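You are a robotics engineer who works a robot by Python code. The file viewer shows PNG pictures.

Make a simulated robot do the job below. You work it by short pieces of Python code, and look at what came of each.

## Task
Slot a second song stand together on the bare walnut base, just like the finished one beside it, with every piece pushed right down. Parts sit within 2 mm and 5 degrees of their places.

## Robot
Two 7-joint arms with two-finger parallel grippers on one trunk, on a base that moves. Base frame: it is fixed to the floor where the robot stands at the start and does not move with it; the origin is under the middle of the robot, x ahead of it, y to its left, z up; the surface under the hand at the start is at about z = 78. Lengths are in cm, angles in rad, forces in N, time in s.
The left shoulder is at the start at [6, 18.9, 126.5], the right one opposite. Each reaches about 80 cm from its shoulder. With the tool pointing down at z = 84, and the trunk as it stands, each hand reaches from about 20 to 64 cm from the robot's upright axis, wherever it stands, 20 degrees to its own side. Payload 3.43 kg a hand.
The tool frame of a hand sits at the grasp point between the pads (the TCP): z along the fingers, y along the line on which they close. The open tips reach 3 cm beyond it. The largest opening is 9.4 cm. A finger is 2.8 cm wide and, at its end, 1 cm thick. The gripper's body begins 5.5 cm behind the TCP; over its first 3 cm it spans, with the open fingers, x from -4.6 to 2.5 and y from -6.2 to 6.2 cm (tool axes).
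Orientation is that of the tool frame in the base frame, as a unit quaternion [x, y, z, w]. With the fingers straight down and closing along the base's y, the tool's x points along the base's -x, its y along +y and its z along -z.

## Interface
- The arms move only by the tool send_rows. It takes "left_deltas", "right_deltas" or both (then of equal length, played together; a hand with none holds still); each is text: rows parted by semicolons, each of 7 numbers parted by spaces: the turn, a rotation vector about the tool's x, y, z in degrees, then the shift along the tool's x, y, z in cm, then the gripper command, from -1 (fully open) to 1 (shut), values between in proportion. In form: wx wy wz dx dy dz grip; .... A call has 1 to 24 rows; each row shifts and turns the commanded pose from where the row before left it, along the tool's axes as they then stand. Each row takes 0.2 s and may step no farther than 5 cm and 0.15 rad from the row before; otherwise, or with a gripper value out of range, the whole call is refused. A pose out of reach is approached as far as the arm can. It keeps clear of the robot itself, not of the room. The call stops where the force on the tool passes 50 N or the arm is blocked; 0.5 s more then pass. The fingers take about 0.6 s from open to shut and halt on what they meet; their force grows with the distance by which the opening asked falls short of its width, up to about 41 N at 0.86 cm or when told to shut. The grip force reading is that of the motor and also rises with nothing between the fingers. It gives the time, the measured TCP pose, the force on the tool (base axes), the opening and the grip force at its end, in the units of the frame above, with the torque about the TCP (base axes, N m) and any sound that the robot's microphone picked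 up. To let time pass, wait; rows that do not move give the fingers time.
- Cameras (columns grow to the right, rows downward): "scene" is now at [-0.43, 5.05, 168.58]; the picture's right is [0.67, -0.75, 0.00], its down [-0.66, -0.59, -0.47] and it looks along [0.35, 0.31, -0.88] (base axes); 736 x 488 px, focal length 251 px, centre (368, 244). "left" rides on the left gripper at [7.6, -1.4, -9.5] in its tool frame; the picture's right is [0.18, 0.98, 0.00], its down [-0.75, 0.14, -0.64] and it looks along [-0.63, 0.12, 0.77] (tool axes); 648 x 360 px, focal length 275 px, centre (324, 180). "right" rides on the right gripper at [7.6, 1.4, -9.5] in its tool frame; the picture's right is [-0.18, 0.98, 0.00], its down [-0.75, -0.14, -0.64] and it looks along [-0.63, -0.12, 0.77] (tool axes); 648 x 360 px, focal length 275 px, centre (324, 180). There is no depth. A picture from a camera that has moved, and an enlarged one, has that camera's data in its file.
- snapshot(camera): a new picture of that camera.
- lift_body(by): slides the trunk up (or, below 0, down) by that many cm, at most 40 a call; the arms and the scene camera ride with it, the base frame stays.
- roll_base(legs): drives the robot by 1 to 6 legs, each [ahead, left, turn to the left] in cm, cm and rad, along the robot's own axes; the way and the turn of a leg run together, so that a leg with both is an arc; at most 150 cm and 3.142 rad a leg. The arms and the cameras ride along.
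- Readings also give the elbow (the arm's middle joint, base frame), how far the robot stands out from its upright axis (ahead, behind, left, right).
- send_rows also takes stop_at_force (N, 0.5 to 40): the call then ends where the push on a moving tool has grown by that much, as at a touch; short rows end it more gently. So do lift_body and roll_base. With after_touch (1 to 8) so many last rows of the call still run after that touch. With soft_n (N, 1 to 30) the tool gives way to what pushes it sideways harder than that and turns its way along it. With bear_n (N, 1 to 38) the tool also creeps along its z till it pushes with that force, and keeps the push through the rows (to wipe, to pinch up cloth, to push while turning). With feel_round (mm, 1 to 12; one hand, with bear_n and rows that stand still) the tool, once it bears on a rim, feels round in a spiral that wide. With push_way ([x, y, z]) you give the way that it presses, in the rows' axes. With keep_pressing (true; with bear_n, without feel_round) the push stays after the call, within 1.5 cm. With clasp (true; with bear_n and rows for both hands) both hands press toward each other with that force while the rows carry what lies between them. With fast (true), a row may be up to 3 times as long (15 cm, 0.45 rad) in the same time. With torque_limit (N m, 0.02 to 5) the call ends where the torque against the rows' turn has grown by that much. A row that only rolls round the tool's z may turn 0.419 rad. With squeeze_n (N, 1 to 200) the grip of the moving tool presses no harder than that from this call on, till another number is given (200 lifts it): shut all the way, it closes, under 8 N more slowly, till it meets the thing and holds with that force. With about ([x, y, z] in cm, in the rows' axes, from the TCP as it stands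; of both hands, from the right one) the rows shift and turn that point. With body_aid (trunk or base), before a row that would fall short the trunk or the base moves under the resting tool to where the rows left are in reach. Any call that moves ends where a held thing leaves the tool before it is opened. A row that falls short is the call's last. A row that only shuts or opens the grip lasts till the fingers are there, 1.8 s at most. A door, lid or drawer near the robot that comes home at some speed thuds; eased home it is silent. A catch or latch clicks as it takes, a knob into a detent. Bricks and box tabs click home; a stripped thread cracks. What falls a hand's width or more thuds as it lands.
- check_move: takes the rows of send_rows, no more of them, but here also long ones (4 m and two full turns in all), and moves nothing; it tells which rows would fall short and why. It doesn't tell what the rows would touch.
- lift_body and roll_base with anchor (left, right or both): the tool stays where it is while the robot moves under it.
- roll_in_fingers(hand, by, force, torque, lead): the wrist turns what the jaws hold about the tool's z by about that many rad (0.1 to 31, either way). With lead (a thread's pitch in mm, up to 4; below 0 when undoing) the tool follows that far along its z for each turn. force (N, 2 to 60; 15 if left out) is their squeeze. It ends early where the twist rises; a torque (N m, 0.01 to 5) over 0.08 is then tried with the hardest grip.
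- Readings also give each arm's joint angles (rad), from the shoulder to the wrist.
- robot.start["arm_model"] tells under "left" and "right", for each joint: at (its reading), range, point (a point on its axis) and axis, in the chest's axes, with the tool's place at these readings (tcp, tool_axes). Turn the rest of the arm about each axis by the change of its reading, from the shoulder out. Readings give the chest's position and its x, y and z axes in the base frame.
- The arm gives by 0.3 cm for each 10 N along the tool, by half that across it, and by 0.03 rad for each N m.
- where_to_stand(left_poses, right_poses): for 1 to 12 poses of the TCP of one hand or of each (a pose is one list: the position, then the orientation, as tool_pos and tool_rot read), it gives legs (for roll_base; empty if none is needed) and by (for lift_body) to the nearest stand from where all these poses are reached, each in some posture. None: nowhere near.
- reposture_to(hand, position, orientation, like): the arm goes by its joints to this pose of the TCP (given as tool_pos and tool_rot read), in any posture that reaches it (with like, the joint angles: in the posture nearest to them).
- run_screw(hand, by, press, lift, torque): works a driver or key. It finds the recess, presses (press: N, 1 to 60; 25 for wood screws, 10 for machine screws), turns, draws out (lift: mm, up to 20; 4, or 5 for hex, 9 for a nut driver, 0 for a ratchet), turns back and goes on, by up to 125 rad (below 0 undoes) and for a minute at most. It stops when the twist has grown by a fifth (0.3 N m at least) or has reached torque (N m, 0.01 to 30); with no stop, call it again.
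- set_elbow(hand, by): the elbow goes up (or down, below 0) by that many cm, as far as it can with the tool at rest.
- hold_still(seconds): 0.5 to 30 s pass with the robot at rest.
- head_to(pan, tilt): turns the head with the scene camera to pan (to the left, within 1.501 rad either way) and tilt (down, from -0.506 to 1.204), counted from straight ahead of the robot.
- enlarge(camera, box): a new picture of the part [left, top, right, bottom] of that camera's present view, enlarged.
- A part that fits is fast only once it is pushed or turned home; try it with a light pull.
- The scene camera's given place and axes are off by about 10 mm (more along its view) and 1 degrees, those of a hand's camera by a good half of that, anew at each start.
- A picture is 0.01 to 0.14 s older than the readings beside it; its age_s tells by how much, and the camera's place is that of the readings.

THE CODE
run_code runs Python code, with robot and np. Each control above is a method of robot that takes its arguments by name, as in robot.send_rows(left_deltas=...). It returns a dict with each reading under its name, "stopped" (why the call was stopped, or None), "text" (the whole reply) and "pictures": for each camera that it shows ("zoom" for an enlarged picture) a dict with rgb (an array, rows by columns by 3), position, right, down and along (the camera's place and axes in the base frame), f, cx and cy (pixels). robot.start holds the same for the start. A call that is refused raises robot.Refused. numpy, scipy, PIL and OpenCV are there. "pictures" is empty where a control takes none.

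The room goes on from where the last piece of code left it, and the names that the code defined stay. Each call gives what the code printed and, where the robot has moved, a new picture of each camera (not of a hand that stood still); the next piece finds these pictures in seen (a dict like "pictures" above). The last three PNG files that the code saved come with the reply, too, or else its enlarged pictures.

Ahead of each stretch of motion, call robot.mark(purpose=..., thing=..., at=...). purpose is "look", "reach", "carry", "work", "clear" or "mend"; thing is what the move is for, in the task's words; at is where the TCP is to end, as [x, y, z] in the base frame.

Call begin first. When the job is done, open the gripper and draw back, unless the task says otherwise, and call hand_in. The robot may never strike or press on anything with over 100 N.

Request:
begin()

```text
The code runs in /workdir/runs/start0.
clock: 0.0
left_tool_pos: [29.98, 43.96, 104.69]
left_tool_rot: [0.001, 1.0, -0.001, -0.001]
left_ft_force: [-0.1, -0.2, 1.1]
left_torque: [-0.04, 0.01, -0.04]
left_grip_width: 9.39
left_gripper_force: 0.0
left_joint angles: [0.808, 0.44, 0.398, 1.906, 0.0, 0.396, -0.808]
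left_elbow: [20.37, 33.99, 149.11]
right_tool_pos: [34.64, 5.52, 103.92]
right_tool_rot: [-0.001, 1.0, -0.001, 0.0]
right_ft_force: [-0.3, 0.0, 0.5]
right_torque: [0.0, 0.02, -0.02]
right_grip_width: 9.4
right_gripper_force: 0.1
right_joint angles: [-0.705, 0.503, 0.422, 1.763, 0.0, 0.454, 0.705]
right_elbow: [23.04, -4.55, 147.34]
trunk travel left (down, up): [-83.7, 15.3]
robot x, y, heading: [0.43, 0.21, -0.001]
stands out: [40.1, 26.4, 50.2, 27.9]
chest position: [0.13, 0.22, 126.39]
chest axes: [[1.0, 0.0, -0.0012], [0.0, 1.0, -0.0016], [0.0012, 0.0016, 1.0]]
head pan, tilt: [0.728, 1.075]
at 0 s; pictures: scene, right, left
```

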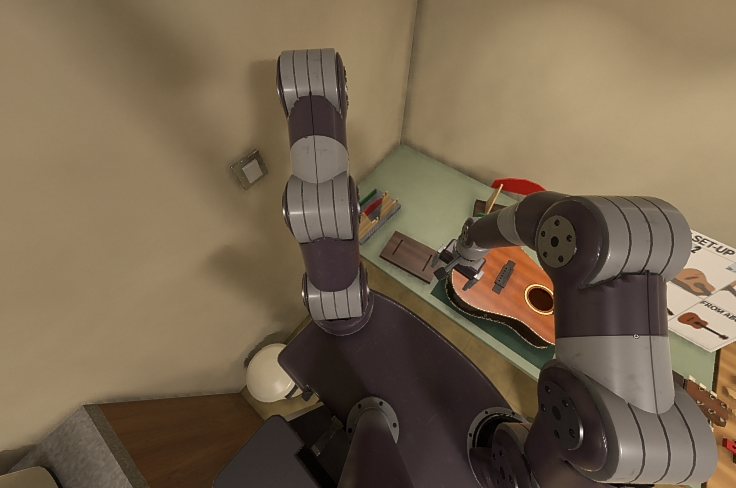

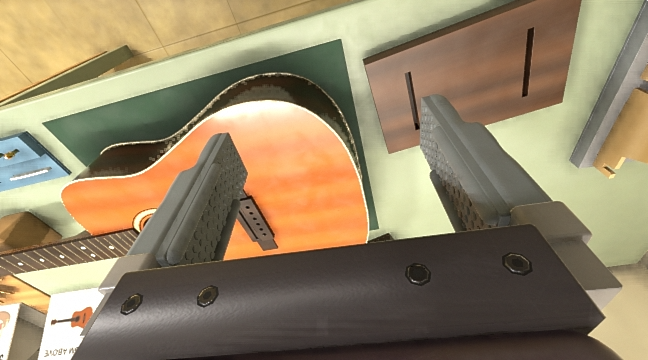

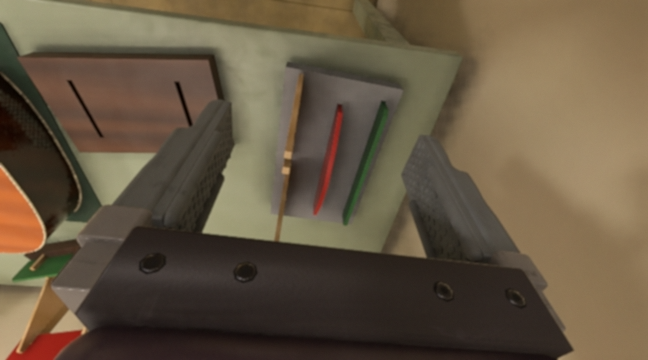

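```python
from PIL import Image
print(robot.start['text'])
print(robot.start.keys())
for k,p in robot.start['pictures'].items():
    print(k,{a:b for a,b in p.items() if a!='rgb'})
print(robot.start['arm_model'])
r=robot.enlarge(camera='scene',box=[340,160,480,300])
Image.fromarray(r['pictures']['zoom']['rgb']).save('a.png')
r=robot.enlarge(camera='scene',box=[440,150,580,260])
Image.fromarray(r['pictures']['zoom']['rgb']).save('b.png')
r=robot.enlarge(camera='left',box=[240,40,440,260])
Image.fromarray(r['pictures']['zoom']['rgb']).save('c.png')
print({a:b for a,b in r['pictures']['zoom'].items() if a!='rgb'})
```

```text
clock: 0.0
left_tool_pos: [29.98, 43.96, 104.69]
left_tool_rot: [0.001, 1.0, -0.001, -0.001]
left_ft_force: [-0.1, -0.2, 1.1]
left_torque: [-0.04, 0.01, -0.04]
left_grip_width: 9.39
left_gripper_force: 0.0
left_joint angles: [0.808, 0.44, 0.398, 1.906, 0.0, 0.396, -0.808]
left_elbow: [20.37, 33.99, 149.11]
right_tool_pos: [34.64, 5.52, 103.92]
right_tool_rot: [-0.001, 1.0, -0.001, 0.0]
right_ft_force: [-0.3, 0.0, 0.5]
right_torque: [0.0, 0.02, -0.02]
right_grip_width: 9.4
right_gripper_force: 0.1
right_joint angles: [-0.705, 0.503, 0.422, 1.763, 0.0, 0.454, 0.705]
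right_elbow: [23.04, -4.55, 147.34]
trunk travel left (down, up): [-83.7, 15.3]
robot x, y, heading: [0.43, 0.21, -0.001]
stands out: [40.1, 26.4, 50.2, 27.9]
chest position: [0.13, 0.22, 126.39]
chest axes: [[1.0, 0.0, -0.0012], [0.0, 1.0, -0.0016], [0.0012, 0.0016, 1.0]]
head pan, tilt: [0.728, 1.075]
dict_keys(['stopped', 'text', 'clock', 'left_tool_pos', 'left_tool_rot', 'left_ft_force', 'left_torque', 'left_grip_width', 'left_gripper_force', 'left_joint angles', 'left_elbow', 'right_tool_pos', 'right_tool_rot', 'right_ft_force', 'right_torque', 'right_grip_width', 'right_gripper_force', 'right_joint angles', 'right_elbow', 'trunk travel left (down, up)', 'robot x, y, heading', 'stands out', 'chest position', 'chest axes', 'head pan, tilt', 'pictures', 'arm_model'])
scene {'position': array([ -0.43,   5.05, 168.58]), 'right': array([ 6.652e-01, -7.467e-01,  4.000e-04]), 'down': array([-0.6576, -0.5861, -0.4734]), 'along': array([ 0.3537,  0.3146, -0.8808]), 'f': 250.7, 'cx': 368.0, 'cy': 244.0, 'age_s': 0.024}
right {'position': array([ 27.05,   7.05, 113.23]), 'right': array([ 0.1853,  0.9827, -0.0018]), 'down': array([ 0.7542, -0.1411,  0.6413]), 'along': array([ 0.6299, -0.1202, -0.7673]), 'f': 275.0, 'cx': 324.0, 'cy': 180.0, 'age_s': 0.05}
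left {'position': array([ 22.45,  42.71, 114.04]), 'right': array([-0.1837,  0.983 , -0.001 ]), 'down': array([0.7556, 0.1418, 0.6395]), 'along': array([ 0.6288,  0.1168, -0.7687]), 'f': 275.0, 'cx': 324.0, 'cy': 180.0, 'age_s': 0.034}
{'left': {'at': [0.80861, 0.43965, 0.39881, 1.9066, -0.0007, 0.39636, -0.80791], 'range': [[-2.25147, 2.25147], [-0.31416, 2.70526], [-0.45379, 1.65806], [0.03491, 2.56563], [-2.86234, 2.86234], [-2.00713, 0.95993], [-3.00197, 3.00197]], 'point': [[5.86, 18.7, -9.92], [5.85, 18.69, 0.08], [10.5, 23.55, 14.46], [20.25, 33.75, 22.52], [24.77, 38.5, 15.89], [29.7, 43.66, -1.06], [29.71, 43.68, -8.06]], 'axis': [[-0.0012, -0.0016, 1.0], [-0.7233, 0.6905, 0.0002], [-0.7233, 0.6905, 0.0002], [-0.7233, 0.6905, 0.0002], [-0.2679, -0.2809, 0.9216], [-0.7229, 0.691, 0.0005], [-0.0012, -0.002, 1.0]], 'slides': [False, False, False, False, False, False, False], 'tcp': [29.72, 43.71, -21.56], 'tool_axes': [[-1.0, 0.0, -0.0012], [0.0, 1.0, 0.002], [0.0012, 0.002, -1.0]]}, 'right': {'at': [-0.70581, 0.503, 0.42167, 1.76243, 0.0007, 0.45396, 0.70511], 'range': [[-2.25147, 2.25147], [-0.31416, 2.70526], [-0.45379, 1.65806], [0.03491, 2.56563], [-2.86234, 2.86234], [-2.00713, 0.95993], [-3.00197, 3.00197]], 'point': [[5.86, -19.06, -9.98], [5.85, -19.08, 0.02], [11.66, -14.14, 13.94], [22.89, -4.57, 20.76], [28.16, -0.08, 14.52], [34.33, 5.19, -2.0], [34.33, 5.2, -9.0]], 'axis': [[0.0012, 0.0016, -1.0], [-0.6486, 0.7611, 0.0004], [-0.6486, 0.7611, 0.0004], [-0.6486, 0.7611, 0.0004], [0.3351, 0.286, -0.8977], [-0.6482, 0.7615, 0.0007], [0.0013, 0.002, -1.0]], 'slides': [False, False, False, False, False, False, False], 'tcp': [34.35, 5.23, -22.5], 'tool_axes': [[-1.0, -0.0001, -0.0013], [-0.0001, 1.0, 0.002], [0.0013, 0.002, -1.0]]}}
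{'position': array([ 22.45,  42.71, 114.04]), 'right': array([-0.1837,  0.983 , -0.001 ]), 'down': array([0.7556, 0.1418, 0.6395]), 'along': array([ 0.6288,  0.1168, -0.7687]), 'f': 450.1, 'cx': 297.8, 'cy': 229.1, 'age_s': 0.034}
at 0 s; pictures: a.png, b.png, c.png
```

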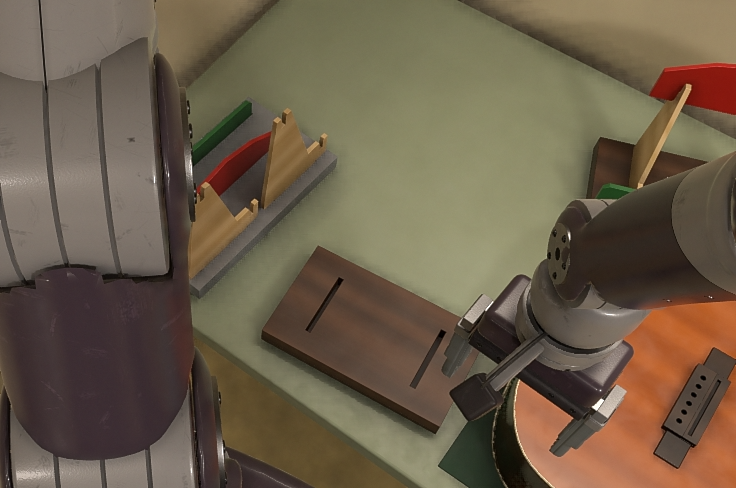

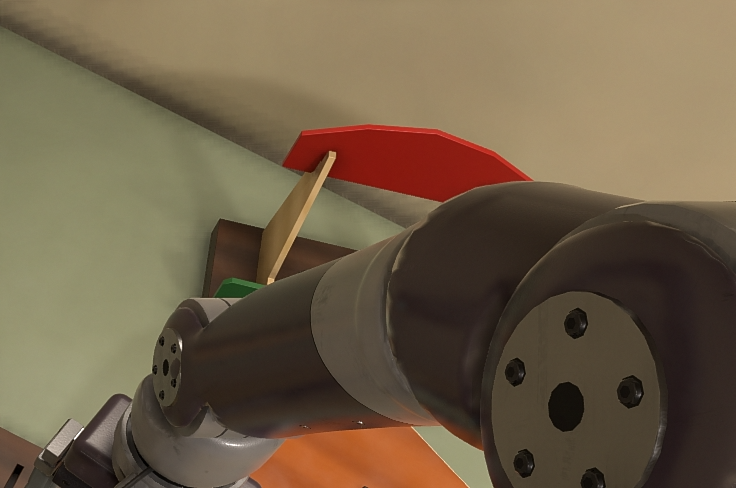

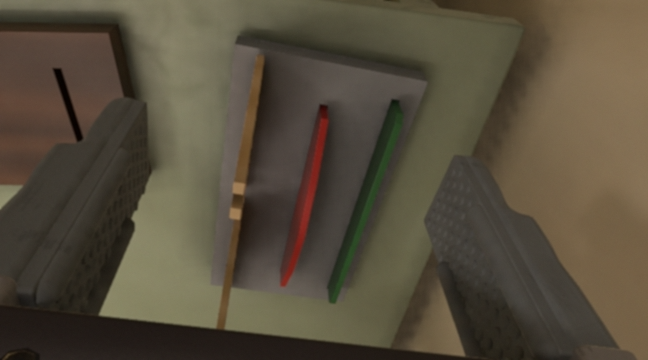

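```python
def zoom(cam,box,fn=None):
    r=robot.enlarge(camera=cam,box=box)
    p=r['pictures']['zoom']
    if fn: Image.fromarray(p['rgb']).save(fn)
    return p
def info(p): return {a:(np.round(b,4).tolist() if hasattr(b,'shape') else b) for a,b in p.items() if a!='rgb'}
z1=zoom('scene',[350,180,420,245],'a.png');print(info(z1),z1['rgb'].shape)
z2=zoom('left',[0,220,140,360],'b.png');print(info(z2),z2['rgb'].shape)
z3=zoom('right',[520,0,648,200],'c.png');print(info(z3),z3['rgb'].shape)
```

```text
{'position': [-0.43, 5.05, 168.58], 'right': [0.6652, -0.7467, 0.0004], 'down': [-0.6576, -0.5861, -0.4734], 'along': [0.3537, 0.3146, -0.8808], 'f': 1882.4, 'cx': 240.4, 'cy': 480.5, 'age_s': 0.024} (488, 736, 3)
{'position': [22.45, 42.71, 114.04], 'right': [-0.1837, 0.983, -0.001], 'down': [0.7556, 0.1418, 0.6395], 'along': [0.6288, 0.1168, -0.7687], 'f': 707.2, 'cx': 833.1, 'cy': -102.9, 'age_s': 0.034} (360, 648, 3)
{'position': [27.05, 7.05, 113.23], 'right': [0.1853, 0.9827, -0.0018], 'down': [0.7542, -0.1411, 0.6413], 'along': [0.6299, -0.1202, -0.7673], 'f': 495.1, 'cx': 64.8, 'cy': 324.0, 'age_s': 0.05} (360, 648, 3)
at 0 s; pictures: a.png, b.png, c.png
```

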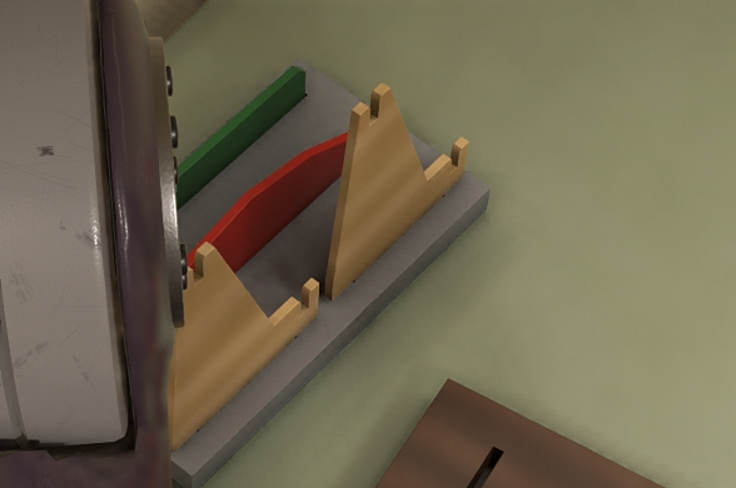

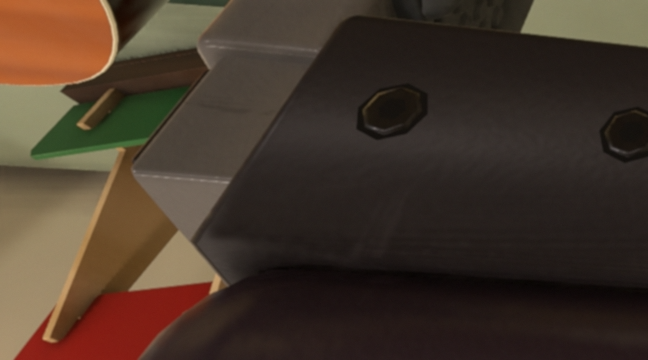

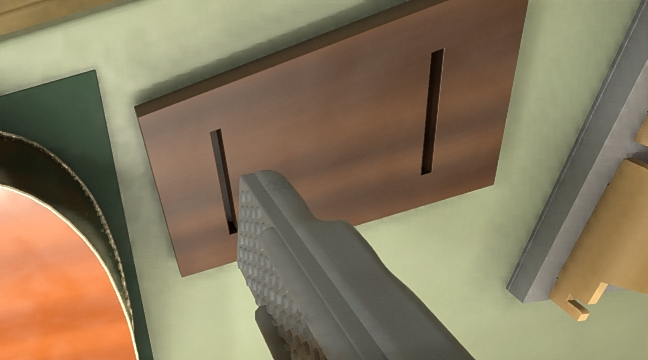

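```python
def ray(p,u,v):
    d=p['along']+p['right']*(u-p['cx'])/p['f']+p['down']*(v-p['cy'])/p['f']
    return np.array(p['position'],float),d/np.linalg.norm(d)
def onz(p,u,v,z):
    o,d=ray(p,u,v); return o+d*(z-o[2])/d[2]
def onplane(p,u,v,p0,n):
    o,d=ray(p,u,v); return o+d*np.dot(np.array(p0)-o,n)/np.dot(d,n)
def proj(p,X):
    d=np.array(X,float)-p['position']
    A=np.array([p['right'],p['down'],p['along']]).T
    c=np.linalg.solve(A,d.T).T
    return np.stack([p['cx']+p['f']*c[...,0]/c[...,2],p['cy']+p['f']*c[...,1]/c[...,2]],-1)
def tri(obs):
    A=np.zeros((3,3));b=np.zeros(3)
    for p,u,v in obs:
        o,d=ray(p,u,v);M=np.eye(3)-np.outer(d,d);A+=M;b+=M@o
    X=np.linalg.solve(A,b)
    res=[np.linalg.norm(np.cross(X-ray(p,u,v)[0],ray(p,u,v)[1])) for p,u,v in obs]
    return X,np.round(res,2)
np.set_printoptions(precision=3,suppress=True)
zb=zoom('scene',[372,222,452,290],'a.png');print(info(zb))
zl=zoom('left',[0,30,240,170],'b.png');print(info(zl))
zm=zoom('scene',[465,170,555,230],'c.png');print(info(zm))
```

```text
{'position': [-0.43, 5.05, 168.58], 'right': [0.6652, -0.7467, 0.0004], 'down': [-0.6576, -0.5861, -0.4734], 'along': [0.3537, 0.3146, -0.8808], 'f': 1799.4, 'cx': 52.2, 'cy': 157.9, 'age_s': 0.024}
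{'position': [22.45, 42.71, 114.04], 'right': [-0.1837, 0.983, -0.001], 'down': [0.7556, 0.1418, 0.6395], 'along': [0.6288, 0.1168, -0.7687], 'f': 707.2, 'cx': 833.1, 'cy': 385.7, 'age_s': 0.034}
{'position': [-0.43, 5.05, 168.58], 'right': [0.6652, -0.7467, 0.0004], 'down': [-0.6576, -0.5861, -0.4734], 'along': [0.3537, 0.3146, -0.8808], 'f': 2039.3, 'cx': -786.9, 'cy': 601.9, 'age_s': 0.024}
at 0 s; pictures: a.png, b.png, c.png
```

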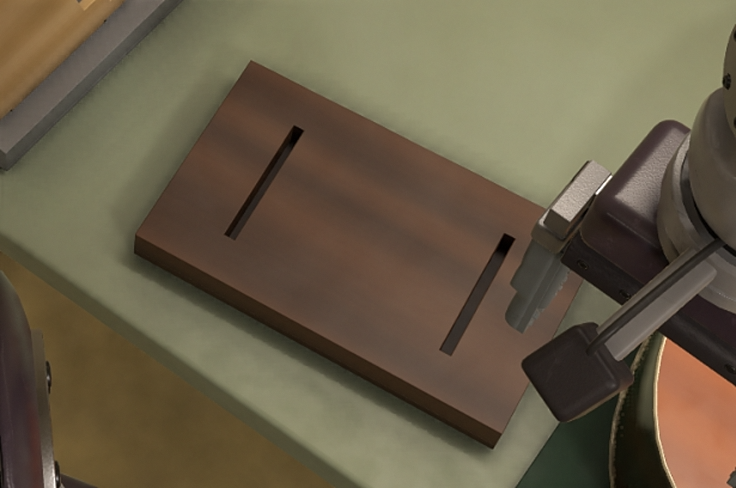

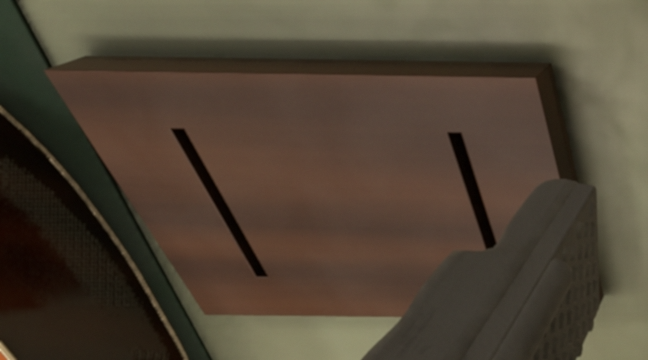

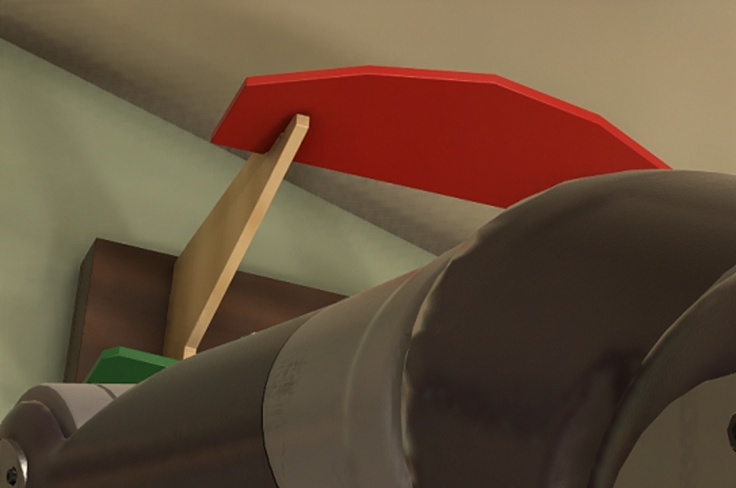

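```python
F={
'near-y':[(zb,501,433),(zl,47,70),(z3,135,107)],
'near+y':[(zb,135,236),(zl,537,78)],
'far-y':[(zl,205,314),(z3,182,277)],
'far+y':[(zb,251,61),(z3,494,184)],
's2near':[(zb,445,353),(zl,177.5,128),(z3,215,129.5)],
's2far':[(zb,510.5,235.5),(zl,261.5,276),(z3,233,233.5)],
's1near':[(zb,229.5,237.5),(zl,454,132),(z3,438,50)],
's1far':[(zb,299.5,128),(z3,426,174)],
}
for k,o in F.items():
    print(k,*tri(o),[onz(*a,80) for a in o])
print(onz(zb,493,449,78),onz(zb,135,253,78))
```

```text
near-y [38.058  9.186 80.133] [0.66 0.35 0.82] [array([38.519,  8.652, 80.   ]), array([38.473,  9.119, 80.   ]), array([37.368,  9.616, 80.   ])]
near+y [35.247 30.561 78.346] [0.06 0.06] [array([34.534, 30.091, 80.   ]), array([34.711, 31.115, 80.   ])]
far-y [50.815 12.005 80.789] [0.15 0.15] [array([51.695, 11.205, 80.   ]), array([51.199, 12.096, 80.   ])]
far+y [45.391 31.295 83.435] [0.21 0.21] [array([47.482, 32.358, 80.   ]), array([47.238, 34.034, 80.   ])]
s2near [39.949 14.047 80.279] [0.67 0.21 0.62] [array([40.209, 13.418, 80.   ]), array([40.264, 13.93 , 80.   ]), array([39.753, 14.654, 80.   ])]
s2far [47.943 15.414 80.32 ] [0.66 0.19 0.6 ] [array([48.206, 14.796, 80.   ]), array([48.363, 15.241, 80.   ]), array([47.886, 16.039, 80.   ])]
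s1near [37.612 26.862 80.472] [0.79 0.38 0.59] [array([37.897, 26.18 , 80.   ]), array([38.017, 26.979, 80.   ]), array([37.466, 27.712, 80.   ])]
s1far [43.582 26.542 83.942] [0.19 0.19] [array([45.85, 27.55, 80.  ]), array([45.568, 29.118, 80.   ])]
[38.39   8.538 78.   ] [34.525 29.976 78.   ]
at 0 s; pictures: none, as the robot has not moved
```

```python
from scipy.spatial.transform import Rotation as Rot, Slerp
import cv2, pickle
state=dict(robot.start)
def pose(h,s=None):
    s=s or state
    return np.array(s[h+'_tool_pos'],float),Rot.from_quat(s[h+'_tool_rot'])
def mosaic(cam,box,k):
    # stitched enlargement of box at k times
    W,H=(736,488) if cam=='scene' else (648,360)
    f0=250.7 if cam=='scene' else 275.0
    l,t,r,b=box; tw,th=int(W/k),int(H/k)
    out=np.zeros((int((b-t)*k),int((r-l)*k),3),np.uint8)
    P=None
    nx=int(np.ceil((r-l-4)/(tw-4)));ny=int(np.ceil((b-t-4)/(th-4)))
    for y in np.linspace(t,max(t,b-th),max(ny,1)):
        for x in np.linspace(l,max(l,r-tw),max(nx,1)):
            x=int(min(round(x),W-tw));yy=int(min(round(y),H-th))
            p=zoom(cam,[x,yy,x+tw,yy+th])
            if P is None:
                P=dict(p);P['f']=f0*k;P['cx']=(W/2-l)*k;P['cy']=(H/2-t)*k
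            s=P['f']/p['f']
            M=np.array([[s,0,P['cx']-0.5-s*(p['cx']-0.5)],[0,s,P['cy']-0.5-s*(p['cy']-0.5)]])
            w=cv2.warpAffine(p['rgb'],M,(out.shape[1],out.shape[0]),flags=cv2.INTER_CUBIC,borderMode=cv2.BORDER_REPLICATE)
            m=cv2.warpAffine(np.ones((H,W),np.uint8),M,(out.shape[1],out.shape[0]),flags=cv2.INTER_NEAREST)>0
            out[m]=w[m]
    P['rgb']=out;P['cam']=cam
    P['state']={a:b for a,b in state.items() if a not in('pictures','arm_model')}
    return P
def save(p,fn,gain=1.0): Image.fromarray(np.clip(p['rgb']*gain,0,255).astype(np.uint8)).save(fn)
V={}
V['L0']=mosaic('left',[0,0,648,360],3);save(V['L0'],'a.png',1.3)
V['R0']=mosaic('right',[0,0,648,360],3);save(V['R0'],'b.png')
V['S0']=mosaic('scene',[345,135,560,310],6);save(V['S0'],'c.png')
```

```text
at 0 s; pictures: a.png, b.png, c.png
```

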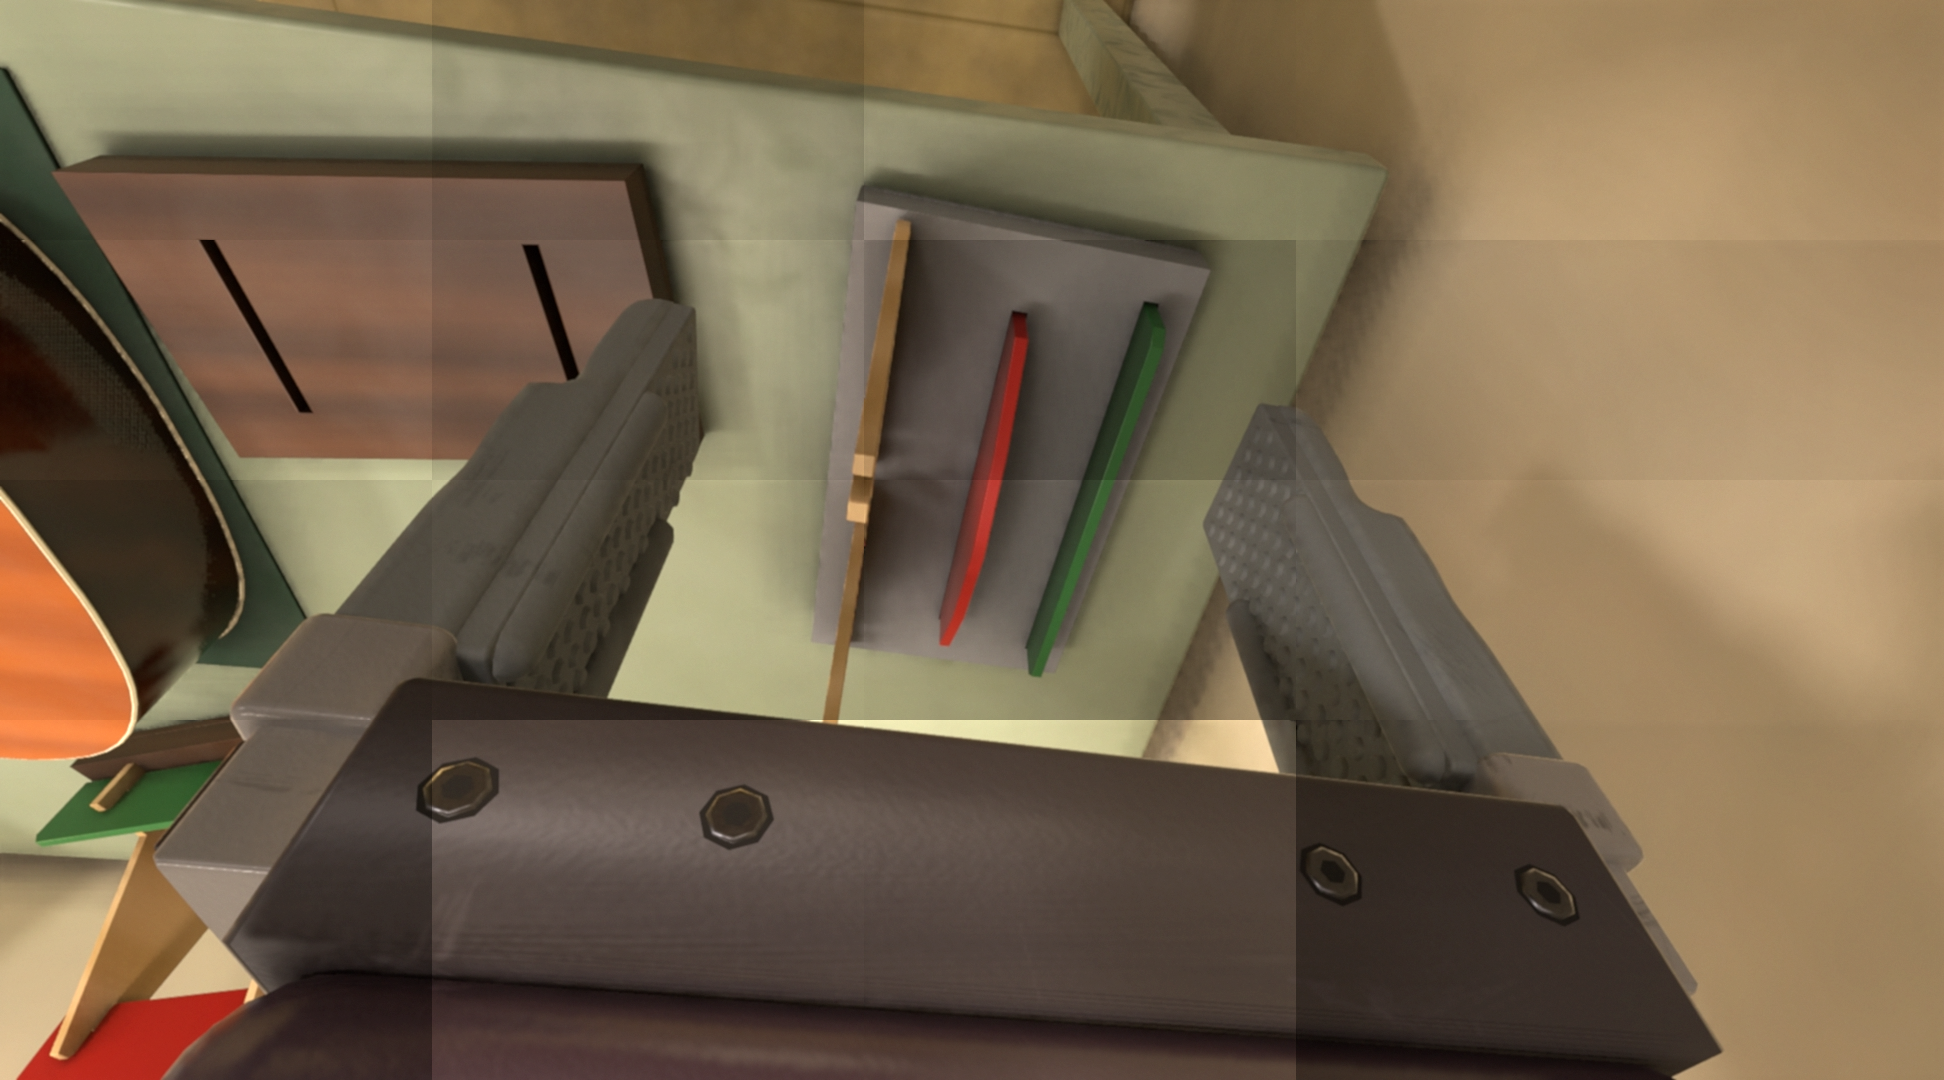

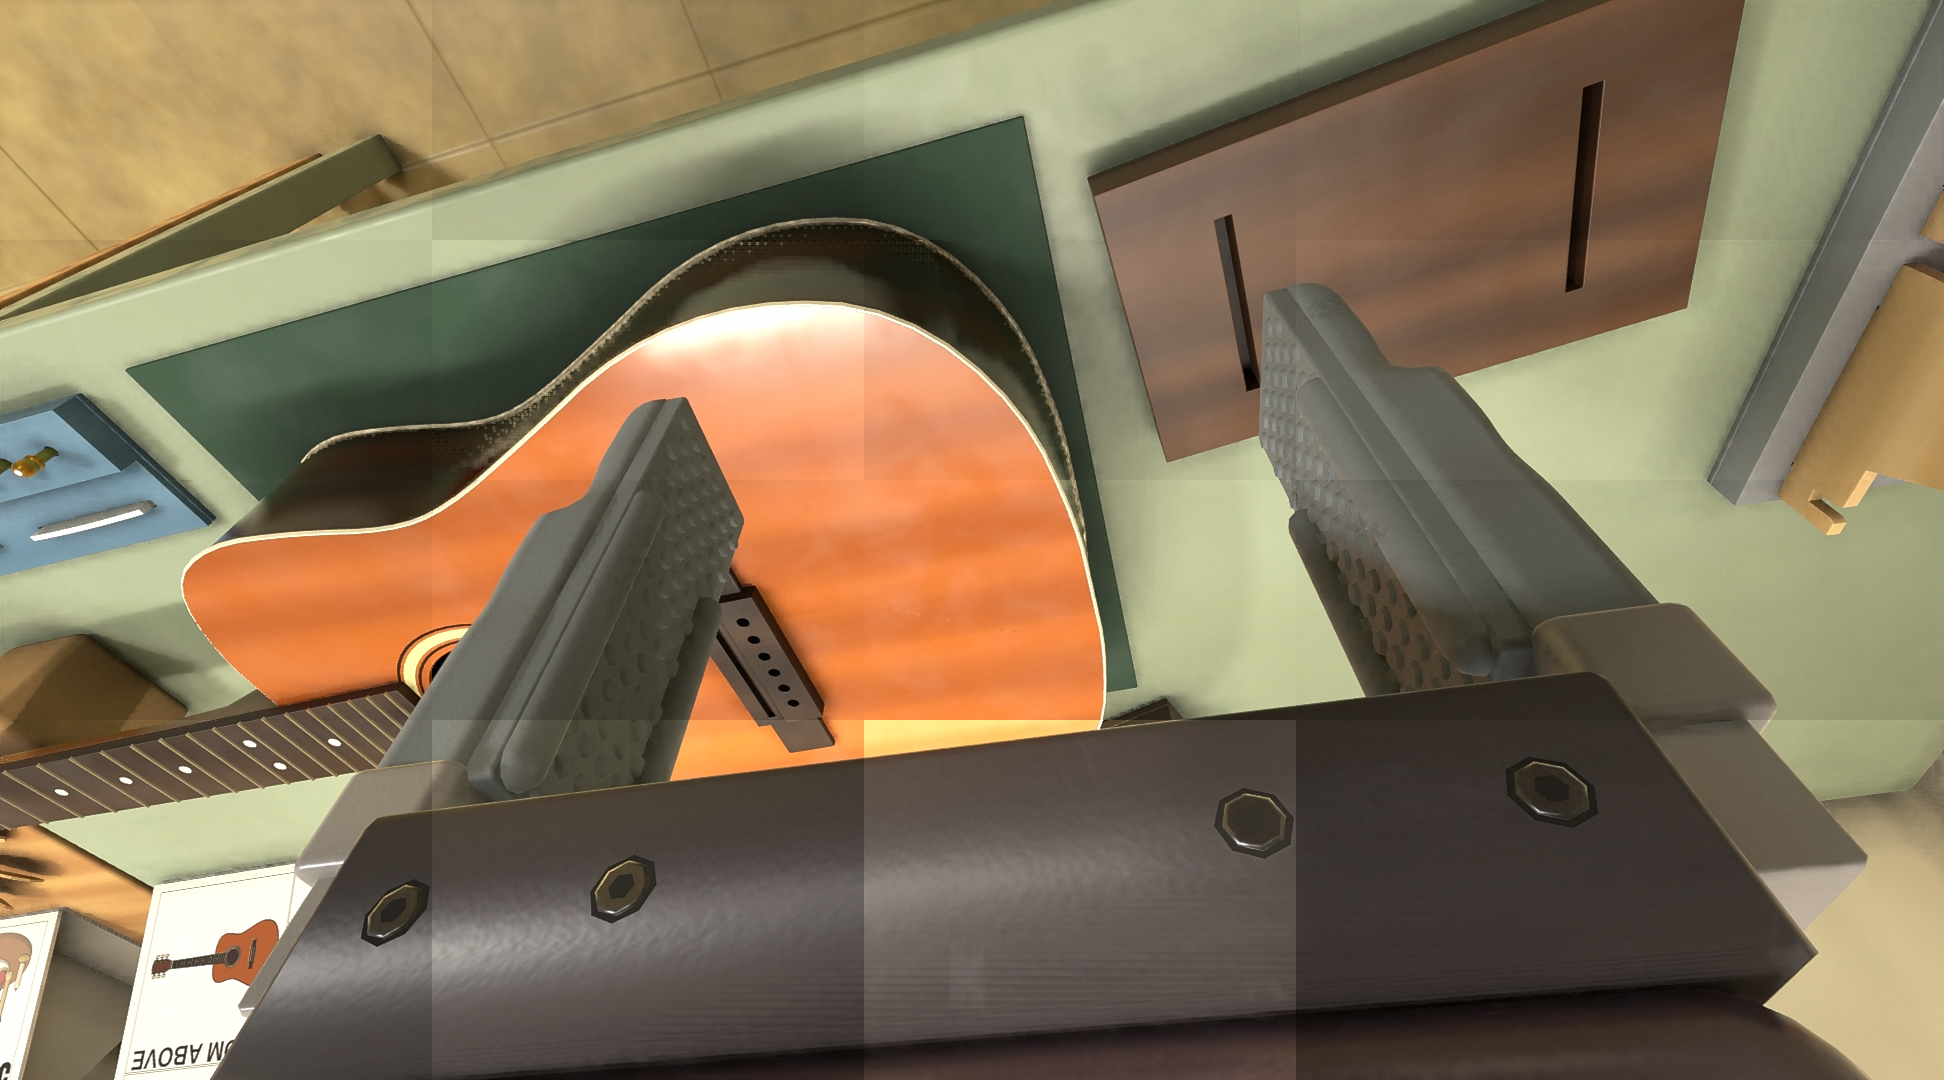

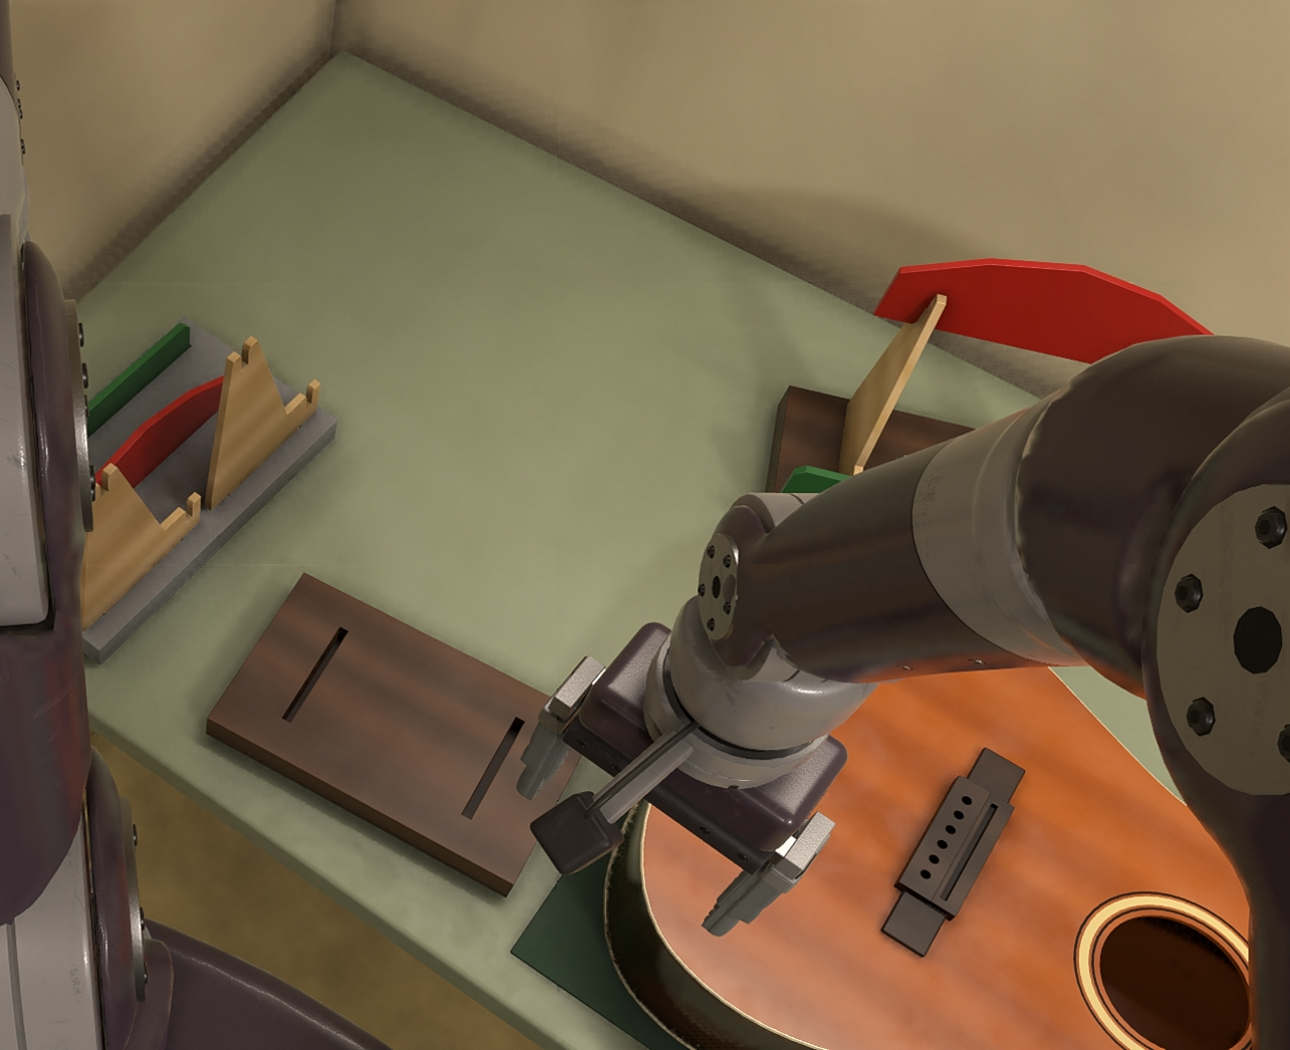

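```python
def Rdown(yaw,tilt=0):
    # yaw: heading (deg) of tool -x ; tilt: fingers lean toward that heading
    return Rot.from_euler('z',yaw,degrees=True)*Rot.from_euler('y',-tilt,degrees=True)*Rot.from_quat([0,1,0,0])
def g_of(w): return float(np.clip(1-2*w/9.4,-1,1))
grip={'left':-1.0,'right':-1.0}
cmd={h:pose(h) for h in grip}
def to_rows(p0,R0,seq):
    rows=[];p,R=p0,R0
    for q,Q,g in seq:
        w=np.degrees((R.inv()*Q).as_rotvec());d=R.inv().apply(q-p)
        rows.append(' '.join('%.4f'%x for x in [*w,*d,g]));p,R=q,Q
    return rows
def ease(n,a=0.25):
    t=(np.arange(n)+0.5)/n
    v=np.minimum(1,np.minimum(t,1-t)/a) if a>0 else np.ones(n)
    return np.cumsum(v)/v.sum()
def line(h,p1,R1=None,g=None,n=None,vmax=3.5,start=None):
    p0,R0=start or cmd[h];p1=np.array(p1,float);R1=R0 if R1 is None else R1
    g=grip[h] if g is None else g
    w=(R0.inv()*R1).as_rotvec()
    if n is None: n=int(max(2,np.ceil(np.linalg.norm(p1-p0)/vmax/0.75),np.ceil(np.linalg.norm(w)/0.14/0.75)))
    return [(p0+(p1-p0)*s,R0*Rot.from_rotvec(w*s),g) for s in ease(n)]
def upd(r):
    state.update({a:b for a,b in r.items() if a!='pictures'})
def show(h,r=None):
    s=r or state;p,R=pose(h,s)
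    e=(R*Rot.from_quat([0,1,0,0]).inv()).as_euler('ZYX',degrees=True)
    print(h,'t',s['clock'],'pos',p,'ypr',e,'F',s[h+'_ft_force'],'T',s[h+'_torque'],'w',s[h+'_grip_width'],'gf',s[h+'_gripper_force'],'stop',s.get('stopped'))
def run(h,seq,check=False,**kw):
    rows=to_rows(*cmd[h],seq)
    if check: return robot.check_move(**{h+'_deltas':'; '.join(rows)})
    r=robot.send_rows(**{h+'_deltas':'; '.join(rows)},**kw);upd(r)
    grip[h]=seq[-1][2]
    cmd[h]=pose(h) if (r['stopped'] or 'bear_n' in kw or 'soft_n' in kw) else (seq[-1][0],seq[-1][1])
    show(h,r);return r
seq=line('right',[47,-7,104],Rdown(103,25))
print(len(seq));r=run('right',seq,check=True);print(r)
S0=V['S0']
print('model far corner',onz(S0,790,386,80),'rack',onz(S0,336,418,80),onz(S0,101,647,80),onz(S0,188,318,80),'table corner',onz(S0,343,52,78))
print(onz(V['L0'],1385,170,78),onz(V['L0'],1145,750,78))
print('guitar',tri([(S0,967,801),(V['R0'],793,702)]),tri([(S0,926,874),(V['R0'],742,622)]))
print('top',tri([(z1,206,247),(V['L0'],858,512)]))
```

```text
18
{'stopped': None, 'text': 'every row is in reach', 'every row is in reach': '', 'pictures': {}}
model far corner [84.024 15.659 80.   ] rack [59.369 38.909 80.   ] [33.888 38.894 80.   ] [59.31  53.132 80.   ] table corner [92.28  63.674 78.   ]
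[29.206 61.32  78.   ] [68.984 64.058 78.   ]
guitar (array([58.419, -8.564, 85.752]), array([0.26, 0.26])) (array([52.701, -9.094, 85.484]), array([0.11, 0.11]))
top (array([38.626, 41.974, 93.272]), array([0.29, 0.29]))
at 0 s; pictures: scene
```

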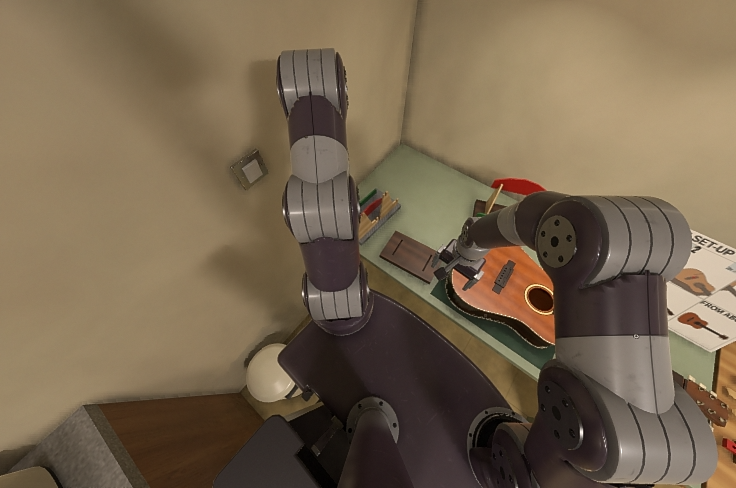

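```python
robot.mark(purpose='clear',thing='room over the bare walnut base',at=[46,-9,102])
r=run('right',line('right',[46,-9,102],Rdown(102,27)))
print(r['text'])
V['R1']=mosaic('right',[180,0,500,280],5);save(V['R1'],'a.png')
V['S1']=mosaic('scene',[345,135,580,310],6);save(V['S1'],'b.png')
```

```text
right t 4.5 pos [ 45.83  -9.   102.04] ypr [101.83  -26.895   0.093] F [-0.6, 0.4, -0.3] T [-0.02, 0.0, 0.03] w 9.4 gf 0.0 stop None
clock: 4.5
left_tool_pos: [29.97, 43.94, 104.66]
left_tool_rot: [0.001, 1.0, -0.001, -0.001]
left_ft_force: [-0.2, 0.6, -0.7]
left_torque: [0.01, 0.03, 0.0]
left_grip_width: 9.39
left_gripper_force: 0.0
left_joint angles: [0.812, 0.442, 0.398, 1.904, 0.0, 0.398, -0.812]
left_elbow: [20.52, 34.41, 148.7]
right_tool_pos: [45.83, -9.0, 102.04]
right_tool_rot: [0.755, -0.613, -0.181, -0.146]
right_ft_force: [-0.6, 0.4, -0.3]
right_torque: [-0.02, 0.0, 0.03]
right_grip_width: 9.4
right_gripper_force: 0.0
right_joint angles: [-0.016, 0.457, 0.909, 1.168, 0.656, 0.819, -2.267]
right_elbow: [29.53, -18.57, 140.37]
right joints allow a turn about the tool's z of: [5.411, -0.873]
trunk travel left (down, up): [-83.7, 15.3]
robot x, y, heading: [0.43, 0.21, -0.001]
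stands out: [53.1, 26.4, 50.2, 26.2]
chest position: [0.22, 0.1, 126.49]
chest axes: [[1.0, 0.0, -0.0015], [0.0, 1.0, -0.0009], [0.0015, 0.0009, 1.0]]
head pan, tilt: [0.728, 1.075]
at 4 s; pictures: scene, right, a.png, b.png
```

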